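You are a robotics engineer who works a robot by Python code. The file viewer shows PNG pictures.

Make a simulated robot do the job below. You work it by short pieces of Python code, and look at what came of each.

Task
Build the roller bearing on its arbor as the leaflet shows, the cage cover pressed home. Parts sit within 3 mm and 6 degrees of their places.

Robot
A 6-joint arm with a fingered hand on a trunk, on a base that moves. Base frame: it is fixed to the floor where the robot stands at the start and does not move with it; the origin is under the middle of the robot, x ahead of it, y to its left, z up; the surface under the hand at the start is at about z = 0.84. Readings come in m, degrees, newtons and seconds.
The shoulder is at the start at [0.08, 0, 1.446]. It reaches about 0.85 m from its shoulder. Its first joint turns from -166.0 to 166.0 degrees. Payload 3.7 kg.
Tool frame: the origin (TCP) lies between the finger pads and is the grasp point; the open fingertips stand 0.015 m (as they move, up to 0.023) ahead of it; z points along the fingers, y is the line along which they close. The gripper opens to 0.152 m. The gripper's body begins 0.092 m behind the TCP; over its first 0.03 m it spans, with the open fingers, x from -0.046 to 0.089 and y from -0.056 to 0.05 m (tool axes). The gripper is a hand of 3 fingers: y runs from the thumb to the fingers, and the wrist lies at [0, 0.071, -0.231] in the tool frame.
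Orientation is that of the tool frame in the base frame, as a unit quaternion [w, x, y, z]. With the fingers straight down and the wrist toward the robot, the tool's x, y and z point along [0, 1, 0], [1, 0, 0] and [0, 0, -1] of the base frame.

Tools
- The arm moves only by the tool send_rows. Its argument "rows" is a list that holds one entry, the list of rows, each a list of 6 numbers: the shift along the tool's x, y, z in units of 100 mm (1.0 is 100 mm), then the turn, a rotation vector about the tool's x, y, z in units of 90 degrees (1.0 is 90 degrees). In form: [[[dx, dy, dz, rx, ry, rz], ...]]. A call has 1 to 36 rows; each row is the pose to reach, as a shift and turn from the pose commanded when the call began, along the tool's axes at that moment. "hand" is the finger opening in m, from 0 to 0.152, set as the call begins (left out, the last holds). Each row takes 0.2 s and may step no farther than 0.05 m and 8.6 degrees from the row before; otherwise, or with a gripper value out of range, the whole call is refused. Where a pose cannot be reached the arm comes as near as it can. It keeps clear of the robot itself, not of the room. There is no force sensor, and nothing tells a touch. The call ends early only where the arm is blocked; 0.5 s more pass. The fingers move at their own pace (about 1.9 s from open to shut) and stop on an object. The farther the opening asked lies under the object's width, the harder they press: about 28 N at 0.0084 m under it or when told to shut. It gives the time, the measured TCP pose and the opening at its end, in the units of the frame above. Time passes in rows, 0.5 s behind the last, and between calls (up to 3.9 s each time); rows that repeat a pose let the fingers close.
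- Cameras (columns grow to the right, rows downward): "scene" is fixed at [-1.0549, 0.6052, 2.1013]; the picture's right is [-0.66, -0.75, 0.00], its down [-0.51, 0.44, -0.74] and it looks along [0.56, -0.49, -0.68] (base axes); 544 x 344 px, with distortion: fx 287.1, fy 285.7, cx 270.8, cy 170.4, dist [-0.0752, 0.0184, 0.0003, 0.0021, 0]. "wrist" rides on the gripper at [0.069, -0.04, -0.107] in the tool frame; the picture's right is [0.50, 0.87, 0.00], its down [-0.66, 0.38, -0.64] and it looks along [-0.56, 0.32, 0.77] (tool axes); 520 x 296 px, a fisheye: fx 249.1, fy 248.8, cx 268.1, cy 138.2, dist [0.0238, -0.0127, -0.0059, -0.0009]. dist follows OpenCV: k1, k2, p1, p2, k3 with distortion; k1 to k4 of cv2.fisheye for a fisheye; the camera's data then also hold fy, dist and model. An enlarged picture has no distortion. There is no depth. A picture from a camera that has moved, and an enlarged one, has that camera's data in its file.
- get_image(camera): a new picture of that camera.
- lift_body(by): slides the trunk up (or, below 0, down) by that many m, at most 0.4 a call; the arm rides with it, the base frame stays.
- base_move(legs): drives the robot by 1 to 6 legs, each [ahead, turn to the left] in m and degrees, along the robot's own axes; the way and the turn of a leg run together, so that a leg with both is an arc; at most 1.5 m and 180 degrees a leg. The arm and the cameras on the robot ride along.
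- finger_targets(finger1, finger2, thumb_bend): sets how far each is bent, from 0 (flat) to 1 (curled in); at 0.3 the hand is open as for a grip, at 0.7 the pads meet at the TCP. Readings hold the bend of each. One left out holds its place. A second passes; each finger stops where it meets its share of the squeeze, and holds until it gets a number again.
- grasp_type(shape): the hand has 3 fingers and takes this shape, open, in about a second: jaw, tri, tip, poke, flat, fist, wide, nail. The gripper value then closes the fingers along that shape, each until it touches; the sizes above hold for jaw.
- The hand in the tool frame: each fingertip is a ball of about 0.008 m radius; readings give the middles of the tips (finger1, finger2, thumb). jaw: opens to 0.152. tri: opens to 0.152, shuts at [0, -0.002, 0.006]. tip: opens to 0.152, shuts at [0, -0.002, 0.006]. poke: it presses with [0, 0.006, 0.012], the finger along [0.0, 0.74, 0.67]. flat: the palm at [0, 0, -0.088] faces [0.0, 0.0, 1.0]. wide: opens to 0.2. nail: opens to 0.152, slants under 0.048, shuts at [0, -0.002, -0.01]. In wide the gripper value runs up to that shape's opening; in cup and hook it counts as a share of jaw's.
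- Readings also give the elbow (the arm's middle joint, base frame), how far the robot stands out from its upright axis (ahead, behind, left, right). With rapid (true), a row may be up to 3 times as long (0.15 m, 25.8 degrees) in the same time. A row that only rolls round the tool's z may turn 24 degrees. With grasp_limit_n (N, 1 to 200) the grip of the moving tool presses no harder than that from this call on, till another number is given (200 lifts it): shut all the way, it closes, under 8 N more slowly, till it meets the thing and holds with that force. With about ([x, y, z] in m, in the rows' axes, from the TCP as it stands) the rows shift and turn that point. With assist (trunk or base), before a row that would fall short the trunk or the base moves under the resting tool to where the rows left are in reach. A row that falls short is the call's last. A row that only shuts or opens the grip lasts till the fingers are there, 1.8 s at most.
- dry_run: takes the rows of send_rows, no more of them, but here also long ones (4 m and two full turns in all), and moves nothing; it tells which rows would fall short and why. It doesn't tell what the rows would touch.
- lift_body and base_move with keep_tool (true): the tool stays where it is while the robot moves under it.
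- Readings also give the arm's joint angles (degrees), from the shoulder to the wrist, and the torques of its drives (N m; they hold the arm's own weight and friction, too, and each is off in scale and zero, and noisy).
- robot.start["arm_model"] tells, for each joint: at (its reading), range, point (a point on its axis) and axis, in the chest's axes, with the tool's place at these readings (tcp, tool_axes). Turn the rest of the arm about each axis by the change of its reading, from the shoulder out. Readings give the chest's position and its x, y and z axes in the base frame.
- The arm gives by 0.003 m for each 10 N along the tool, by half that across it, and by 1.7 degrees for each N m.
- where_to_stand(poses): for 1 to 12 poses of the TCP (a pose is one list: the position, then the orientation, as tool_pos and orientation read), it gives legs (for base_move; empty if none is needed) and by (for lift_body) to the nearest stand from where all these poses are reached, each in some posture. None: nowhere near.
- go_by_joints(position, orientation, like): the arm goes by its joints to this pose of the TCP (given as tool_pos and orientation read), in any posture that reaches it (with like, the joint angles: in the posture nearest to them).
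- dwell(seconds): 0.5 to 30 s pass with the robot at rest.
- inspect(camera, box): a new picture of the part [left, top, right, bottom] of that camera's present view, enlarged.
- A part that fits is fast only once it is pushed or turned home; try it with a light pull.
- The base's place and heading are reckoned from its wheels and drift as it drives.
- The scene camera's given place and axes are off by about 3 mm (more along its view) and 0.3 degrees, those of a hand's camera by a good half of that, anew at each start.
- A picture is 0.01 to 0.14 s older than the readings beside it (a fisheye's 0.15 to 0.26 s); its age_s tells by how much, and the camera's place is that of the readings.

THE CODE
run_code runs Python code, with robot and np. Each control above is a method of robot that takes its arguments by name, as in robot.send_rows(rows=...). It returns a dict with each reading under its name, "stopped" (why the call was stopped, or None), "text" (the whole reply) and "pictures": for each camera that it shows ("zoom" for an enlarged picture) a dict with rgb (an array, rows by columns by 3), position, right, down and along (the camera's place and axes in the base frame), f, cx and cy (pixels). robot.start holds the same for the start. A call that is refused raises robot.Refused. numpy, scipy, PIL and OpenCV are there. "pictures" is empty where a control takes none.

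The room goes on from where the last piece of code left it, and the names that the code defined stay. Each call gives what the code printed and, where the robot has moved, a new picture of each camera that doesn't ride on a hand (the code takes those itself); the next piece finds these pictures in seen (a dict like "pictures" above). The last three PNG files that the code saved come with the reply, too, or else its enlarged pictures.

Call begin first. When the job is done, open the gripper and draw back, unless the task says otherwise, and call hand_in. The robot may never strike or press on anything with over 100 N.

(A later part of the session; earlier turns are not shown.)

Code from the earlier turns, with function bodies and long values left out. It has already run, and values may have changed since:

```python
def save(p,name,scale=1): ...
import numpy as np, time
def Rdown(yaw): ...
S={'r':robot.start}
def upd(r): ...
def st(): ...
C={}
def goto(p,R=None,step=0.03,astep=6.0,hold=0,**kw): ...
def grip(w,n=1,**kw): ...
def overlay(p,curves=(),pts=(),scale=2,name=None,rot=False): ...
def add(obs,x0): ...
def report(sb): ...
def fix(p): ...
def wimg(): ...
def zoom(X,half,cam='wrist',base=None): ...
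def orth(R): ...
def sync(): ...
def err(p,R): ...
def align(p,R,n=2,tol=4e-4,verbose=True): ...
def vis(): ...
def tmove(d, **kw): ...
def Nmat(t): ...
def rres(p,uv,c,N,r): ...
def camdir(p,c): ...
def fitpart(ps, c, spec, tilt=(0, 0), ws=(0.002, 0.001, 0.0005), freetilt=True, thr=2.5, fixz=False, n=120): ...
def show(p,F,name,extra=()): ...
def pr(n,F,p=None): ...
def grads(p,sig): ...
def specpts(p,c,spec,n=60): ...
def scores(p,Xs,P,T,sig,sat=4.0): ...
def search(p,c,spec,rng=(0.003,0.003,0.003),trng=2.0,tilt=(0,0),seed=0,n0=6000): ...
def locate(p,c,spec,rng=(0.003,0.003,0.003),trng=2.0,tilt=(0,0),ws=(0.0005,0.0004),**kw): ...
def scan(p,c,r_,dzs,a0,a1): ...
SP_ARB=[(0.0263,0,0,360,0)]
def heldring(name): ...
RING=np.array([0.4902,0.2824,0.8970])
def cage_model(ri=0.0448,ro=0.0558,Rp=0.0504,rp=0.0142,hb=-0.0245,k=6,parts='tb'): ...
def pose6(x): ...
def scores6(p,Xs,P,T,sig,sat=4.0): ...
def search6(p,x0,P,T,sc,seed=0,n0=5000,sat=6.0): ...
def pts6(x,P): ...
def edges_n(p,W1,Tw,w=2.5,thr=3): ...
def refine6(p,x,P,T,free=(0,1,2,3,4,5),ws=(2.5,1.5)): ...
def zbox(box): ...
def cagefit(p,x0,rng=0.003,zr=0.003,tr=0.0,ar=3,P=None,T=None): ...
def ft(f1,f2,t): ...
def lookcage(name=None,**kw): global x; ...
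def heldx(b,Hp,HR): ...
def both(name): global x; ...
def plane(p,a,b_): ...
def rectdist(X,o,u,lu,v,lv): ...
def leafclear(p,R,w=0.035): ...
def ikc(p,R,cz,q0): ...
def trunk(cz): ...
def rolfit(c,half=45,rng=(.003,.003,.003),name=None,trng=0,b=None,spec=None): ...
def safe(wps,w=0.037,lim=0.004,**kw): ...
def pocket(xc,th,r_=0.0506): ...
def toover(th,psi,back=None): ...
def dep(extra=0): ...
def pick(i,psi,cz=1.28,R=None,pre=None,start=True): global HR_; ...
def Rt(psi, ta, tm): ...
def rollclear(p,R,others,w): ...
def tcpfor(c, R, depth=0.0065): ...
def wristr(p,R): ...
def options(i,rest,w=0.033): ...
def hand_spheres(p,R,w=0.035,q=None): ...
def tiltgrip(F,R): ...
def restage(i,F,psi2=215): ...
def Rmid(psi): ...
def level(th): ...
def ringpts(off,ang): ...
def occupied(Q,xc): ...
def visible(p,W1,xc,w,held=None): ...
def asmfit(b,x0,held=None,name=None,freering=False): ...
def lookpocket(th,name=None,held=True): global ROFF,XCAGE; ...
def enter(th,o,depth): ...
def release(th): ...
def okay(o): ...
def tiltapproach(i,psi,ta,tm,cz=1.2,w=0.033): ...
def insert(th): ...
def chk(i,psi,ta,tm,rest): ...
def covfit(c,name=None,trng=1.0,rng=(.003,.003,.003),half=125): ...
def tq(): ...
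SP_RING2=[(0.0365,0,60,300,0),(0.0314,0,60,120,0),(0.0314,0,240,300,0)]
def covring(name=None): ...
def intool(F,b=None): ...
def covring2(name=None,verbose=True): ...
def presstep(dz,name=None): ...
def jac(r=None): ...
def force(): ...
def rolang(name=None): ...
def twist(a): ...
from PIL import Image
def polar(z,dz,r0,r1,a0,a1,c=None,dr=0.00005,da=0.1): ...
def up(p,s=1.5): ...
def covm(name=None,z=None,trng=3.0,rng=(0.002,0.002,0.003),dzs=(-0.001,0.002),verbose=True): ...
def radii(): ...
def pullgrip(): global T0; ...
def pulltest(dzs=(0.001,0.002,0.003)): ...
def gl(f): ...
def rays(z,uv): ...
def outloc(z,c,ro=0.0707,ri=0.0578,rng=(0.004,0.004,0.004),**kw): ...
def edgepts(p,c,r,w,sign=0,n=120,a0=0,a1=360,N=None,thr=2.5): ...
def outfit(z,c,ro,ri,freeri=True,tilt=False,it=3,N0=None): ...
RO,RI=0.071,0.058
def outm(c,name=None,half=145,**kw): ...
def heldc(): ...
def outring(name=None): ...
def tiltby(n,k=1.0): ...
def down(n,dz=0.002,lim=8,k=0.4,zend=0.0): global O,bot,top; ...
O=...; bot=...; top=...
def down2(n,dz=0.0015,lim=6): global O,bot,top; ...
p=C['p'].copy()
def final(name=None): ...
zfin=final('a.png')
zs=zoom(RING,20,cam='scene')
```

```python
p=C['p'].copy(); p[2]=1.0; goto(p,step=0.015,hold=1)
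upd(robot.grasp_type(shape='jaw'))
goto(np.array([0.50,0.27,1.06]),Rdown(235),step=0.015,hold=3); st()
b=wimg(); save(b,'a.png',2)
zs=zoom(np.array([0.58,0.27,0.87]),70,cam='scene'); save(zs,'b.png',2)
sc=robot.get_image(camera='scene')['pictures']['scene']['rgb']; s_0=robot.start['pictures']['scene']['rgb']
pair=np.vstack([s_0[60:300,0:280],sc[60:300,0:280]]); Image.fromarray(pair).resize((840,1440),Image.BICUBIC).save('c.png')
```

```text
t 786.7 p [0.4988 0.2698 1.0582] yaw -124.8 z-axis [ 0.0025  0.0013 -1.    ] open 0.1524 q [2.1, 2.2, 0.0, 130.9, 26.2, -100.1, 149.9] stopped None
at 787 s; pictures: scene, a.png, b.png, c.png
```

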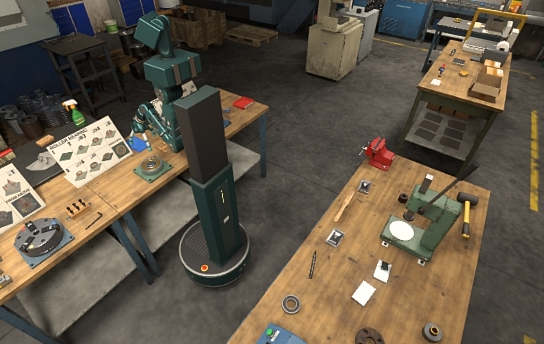

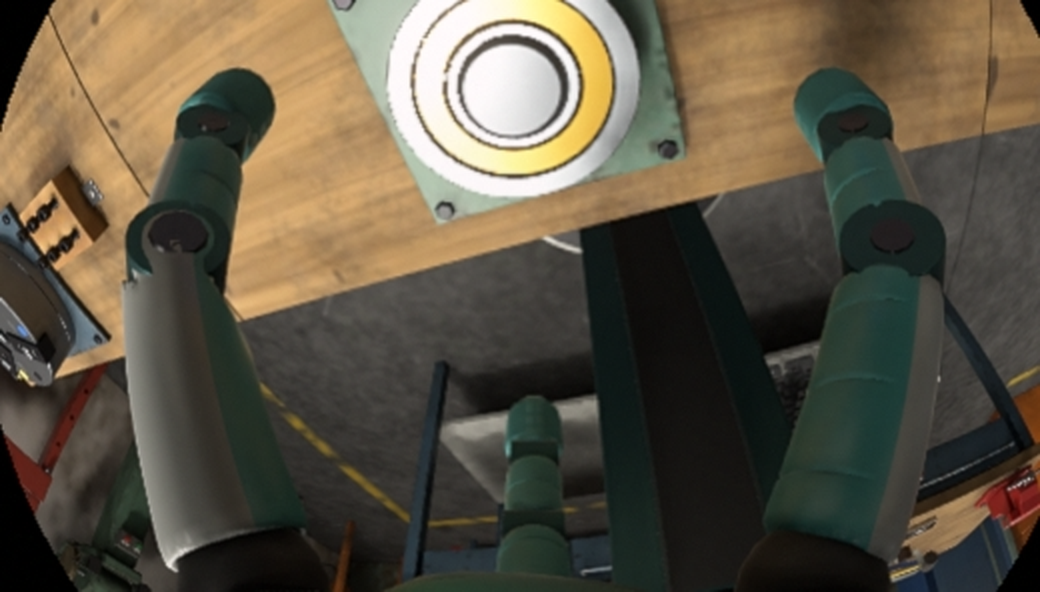

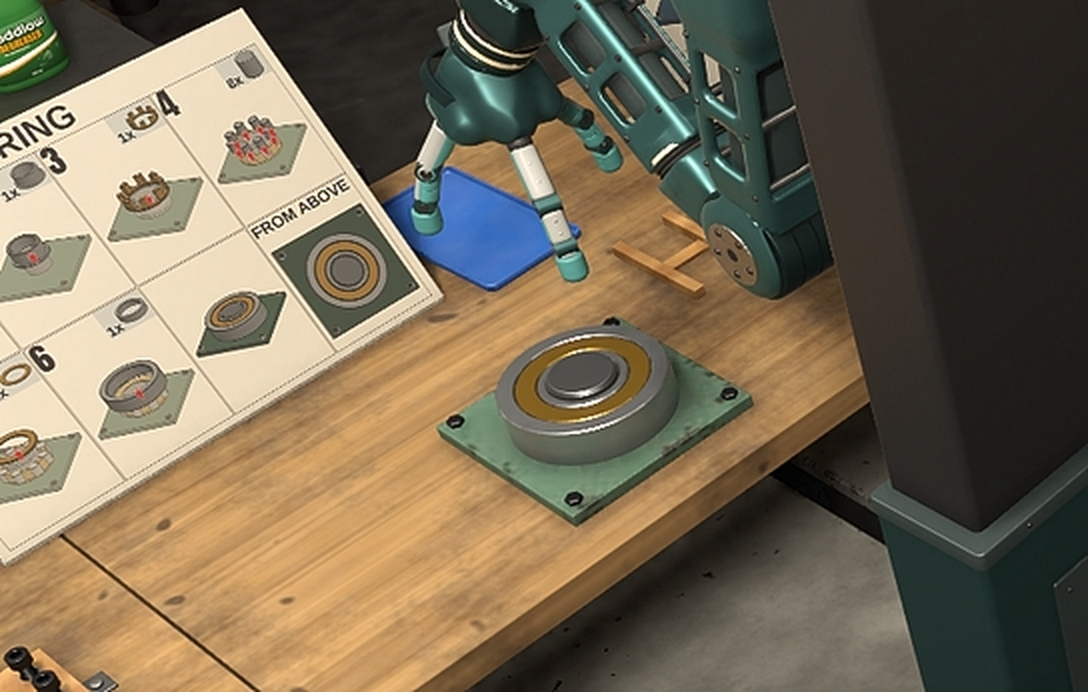

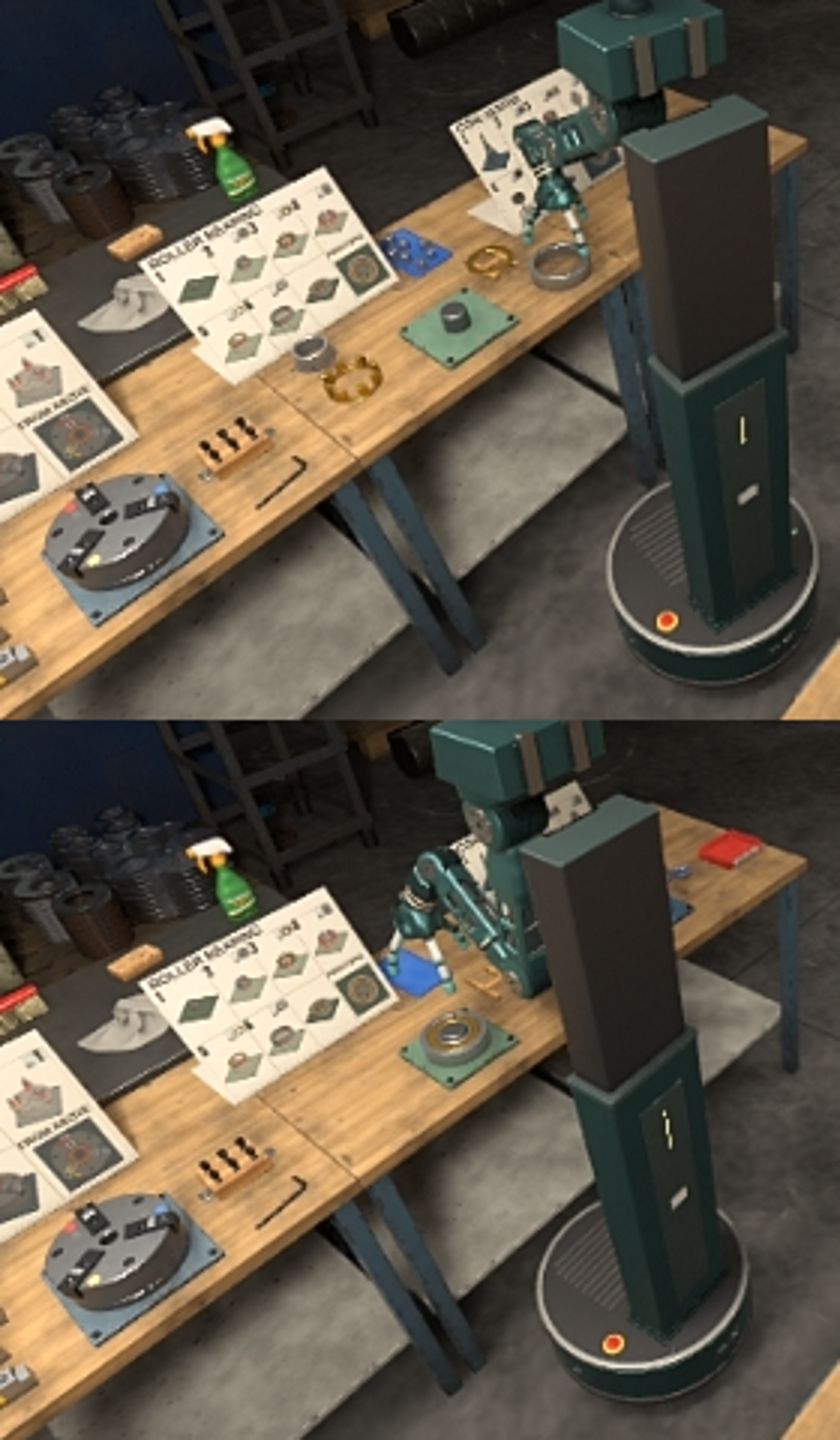

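Request:
hand_in()

```text
Handed in.
```

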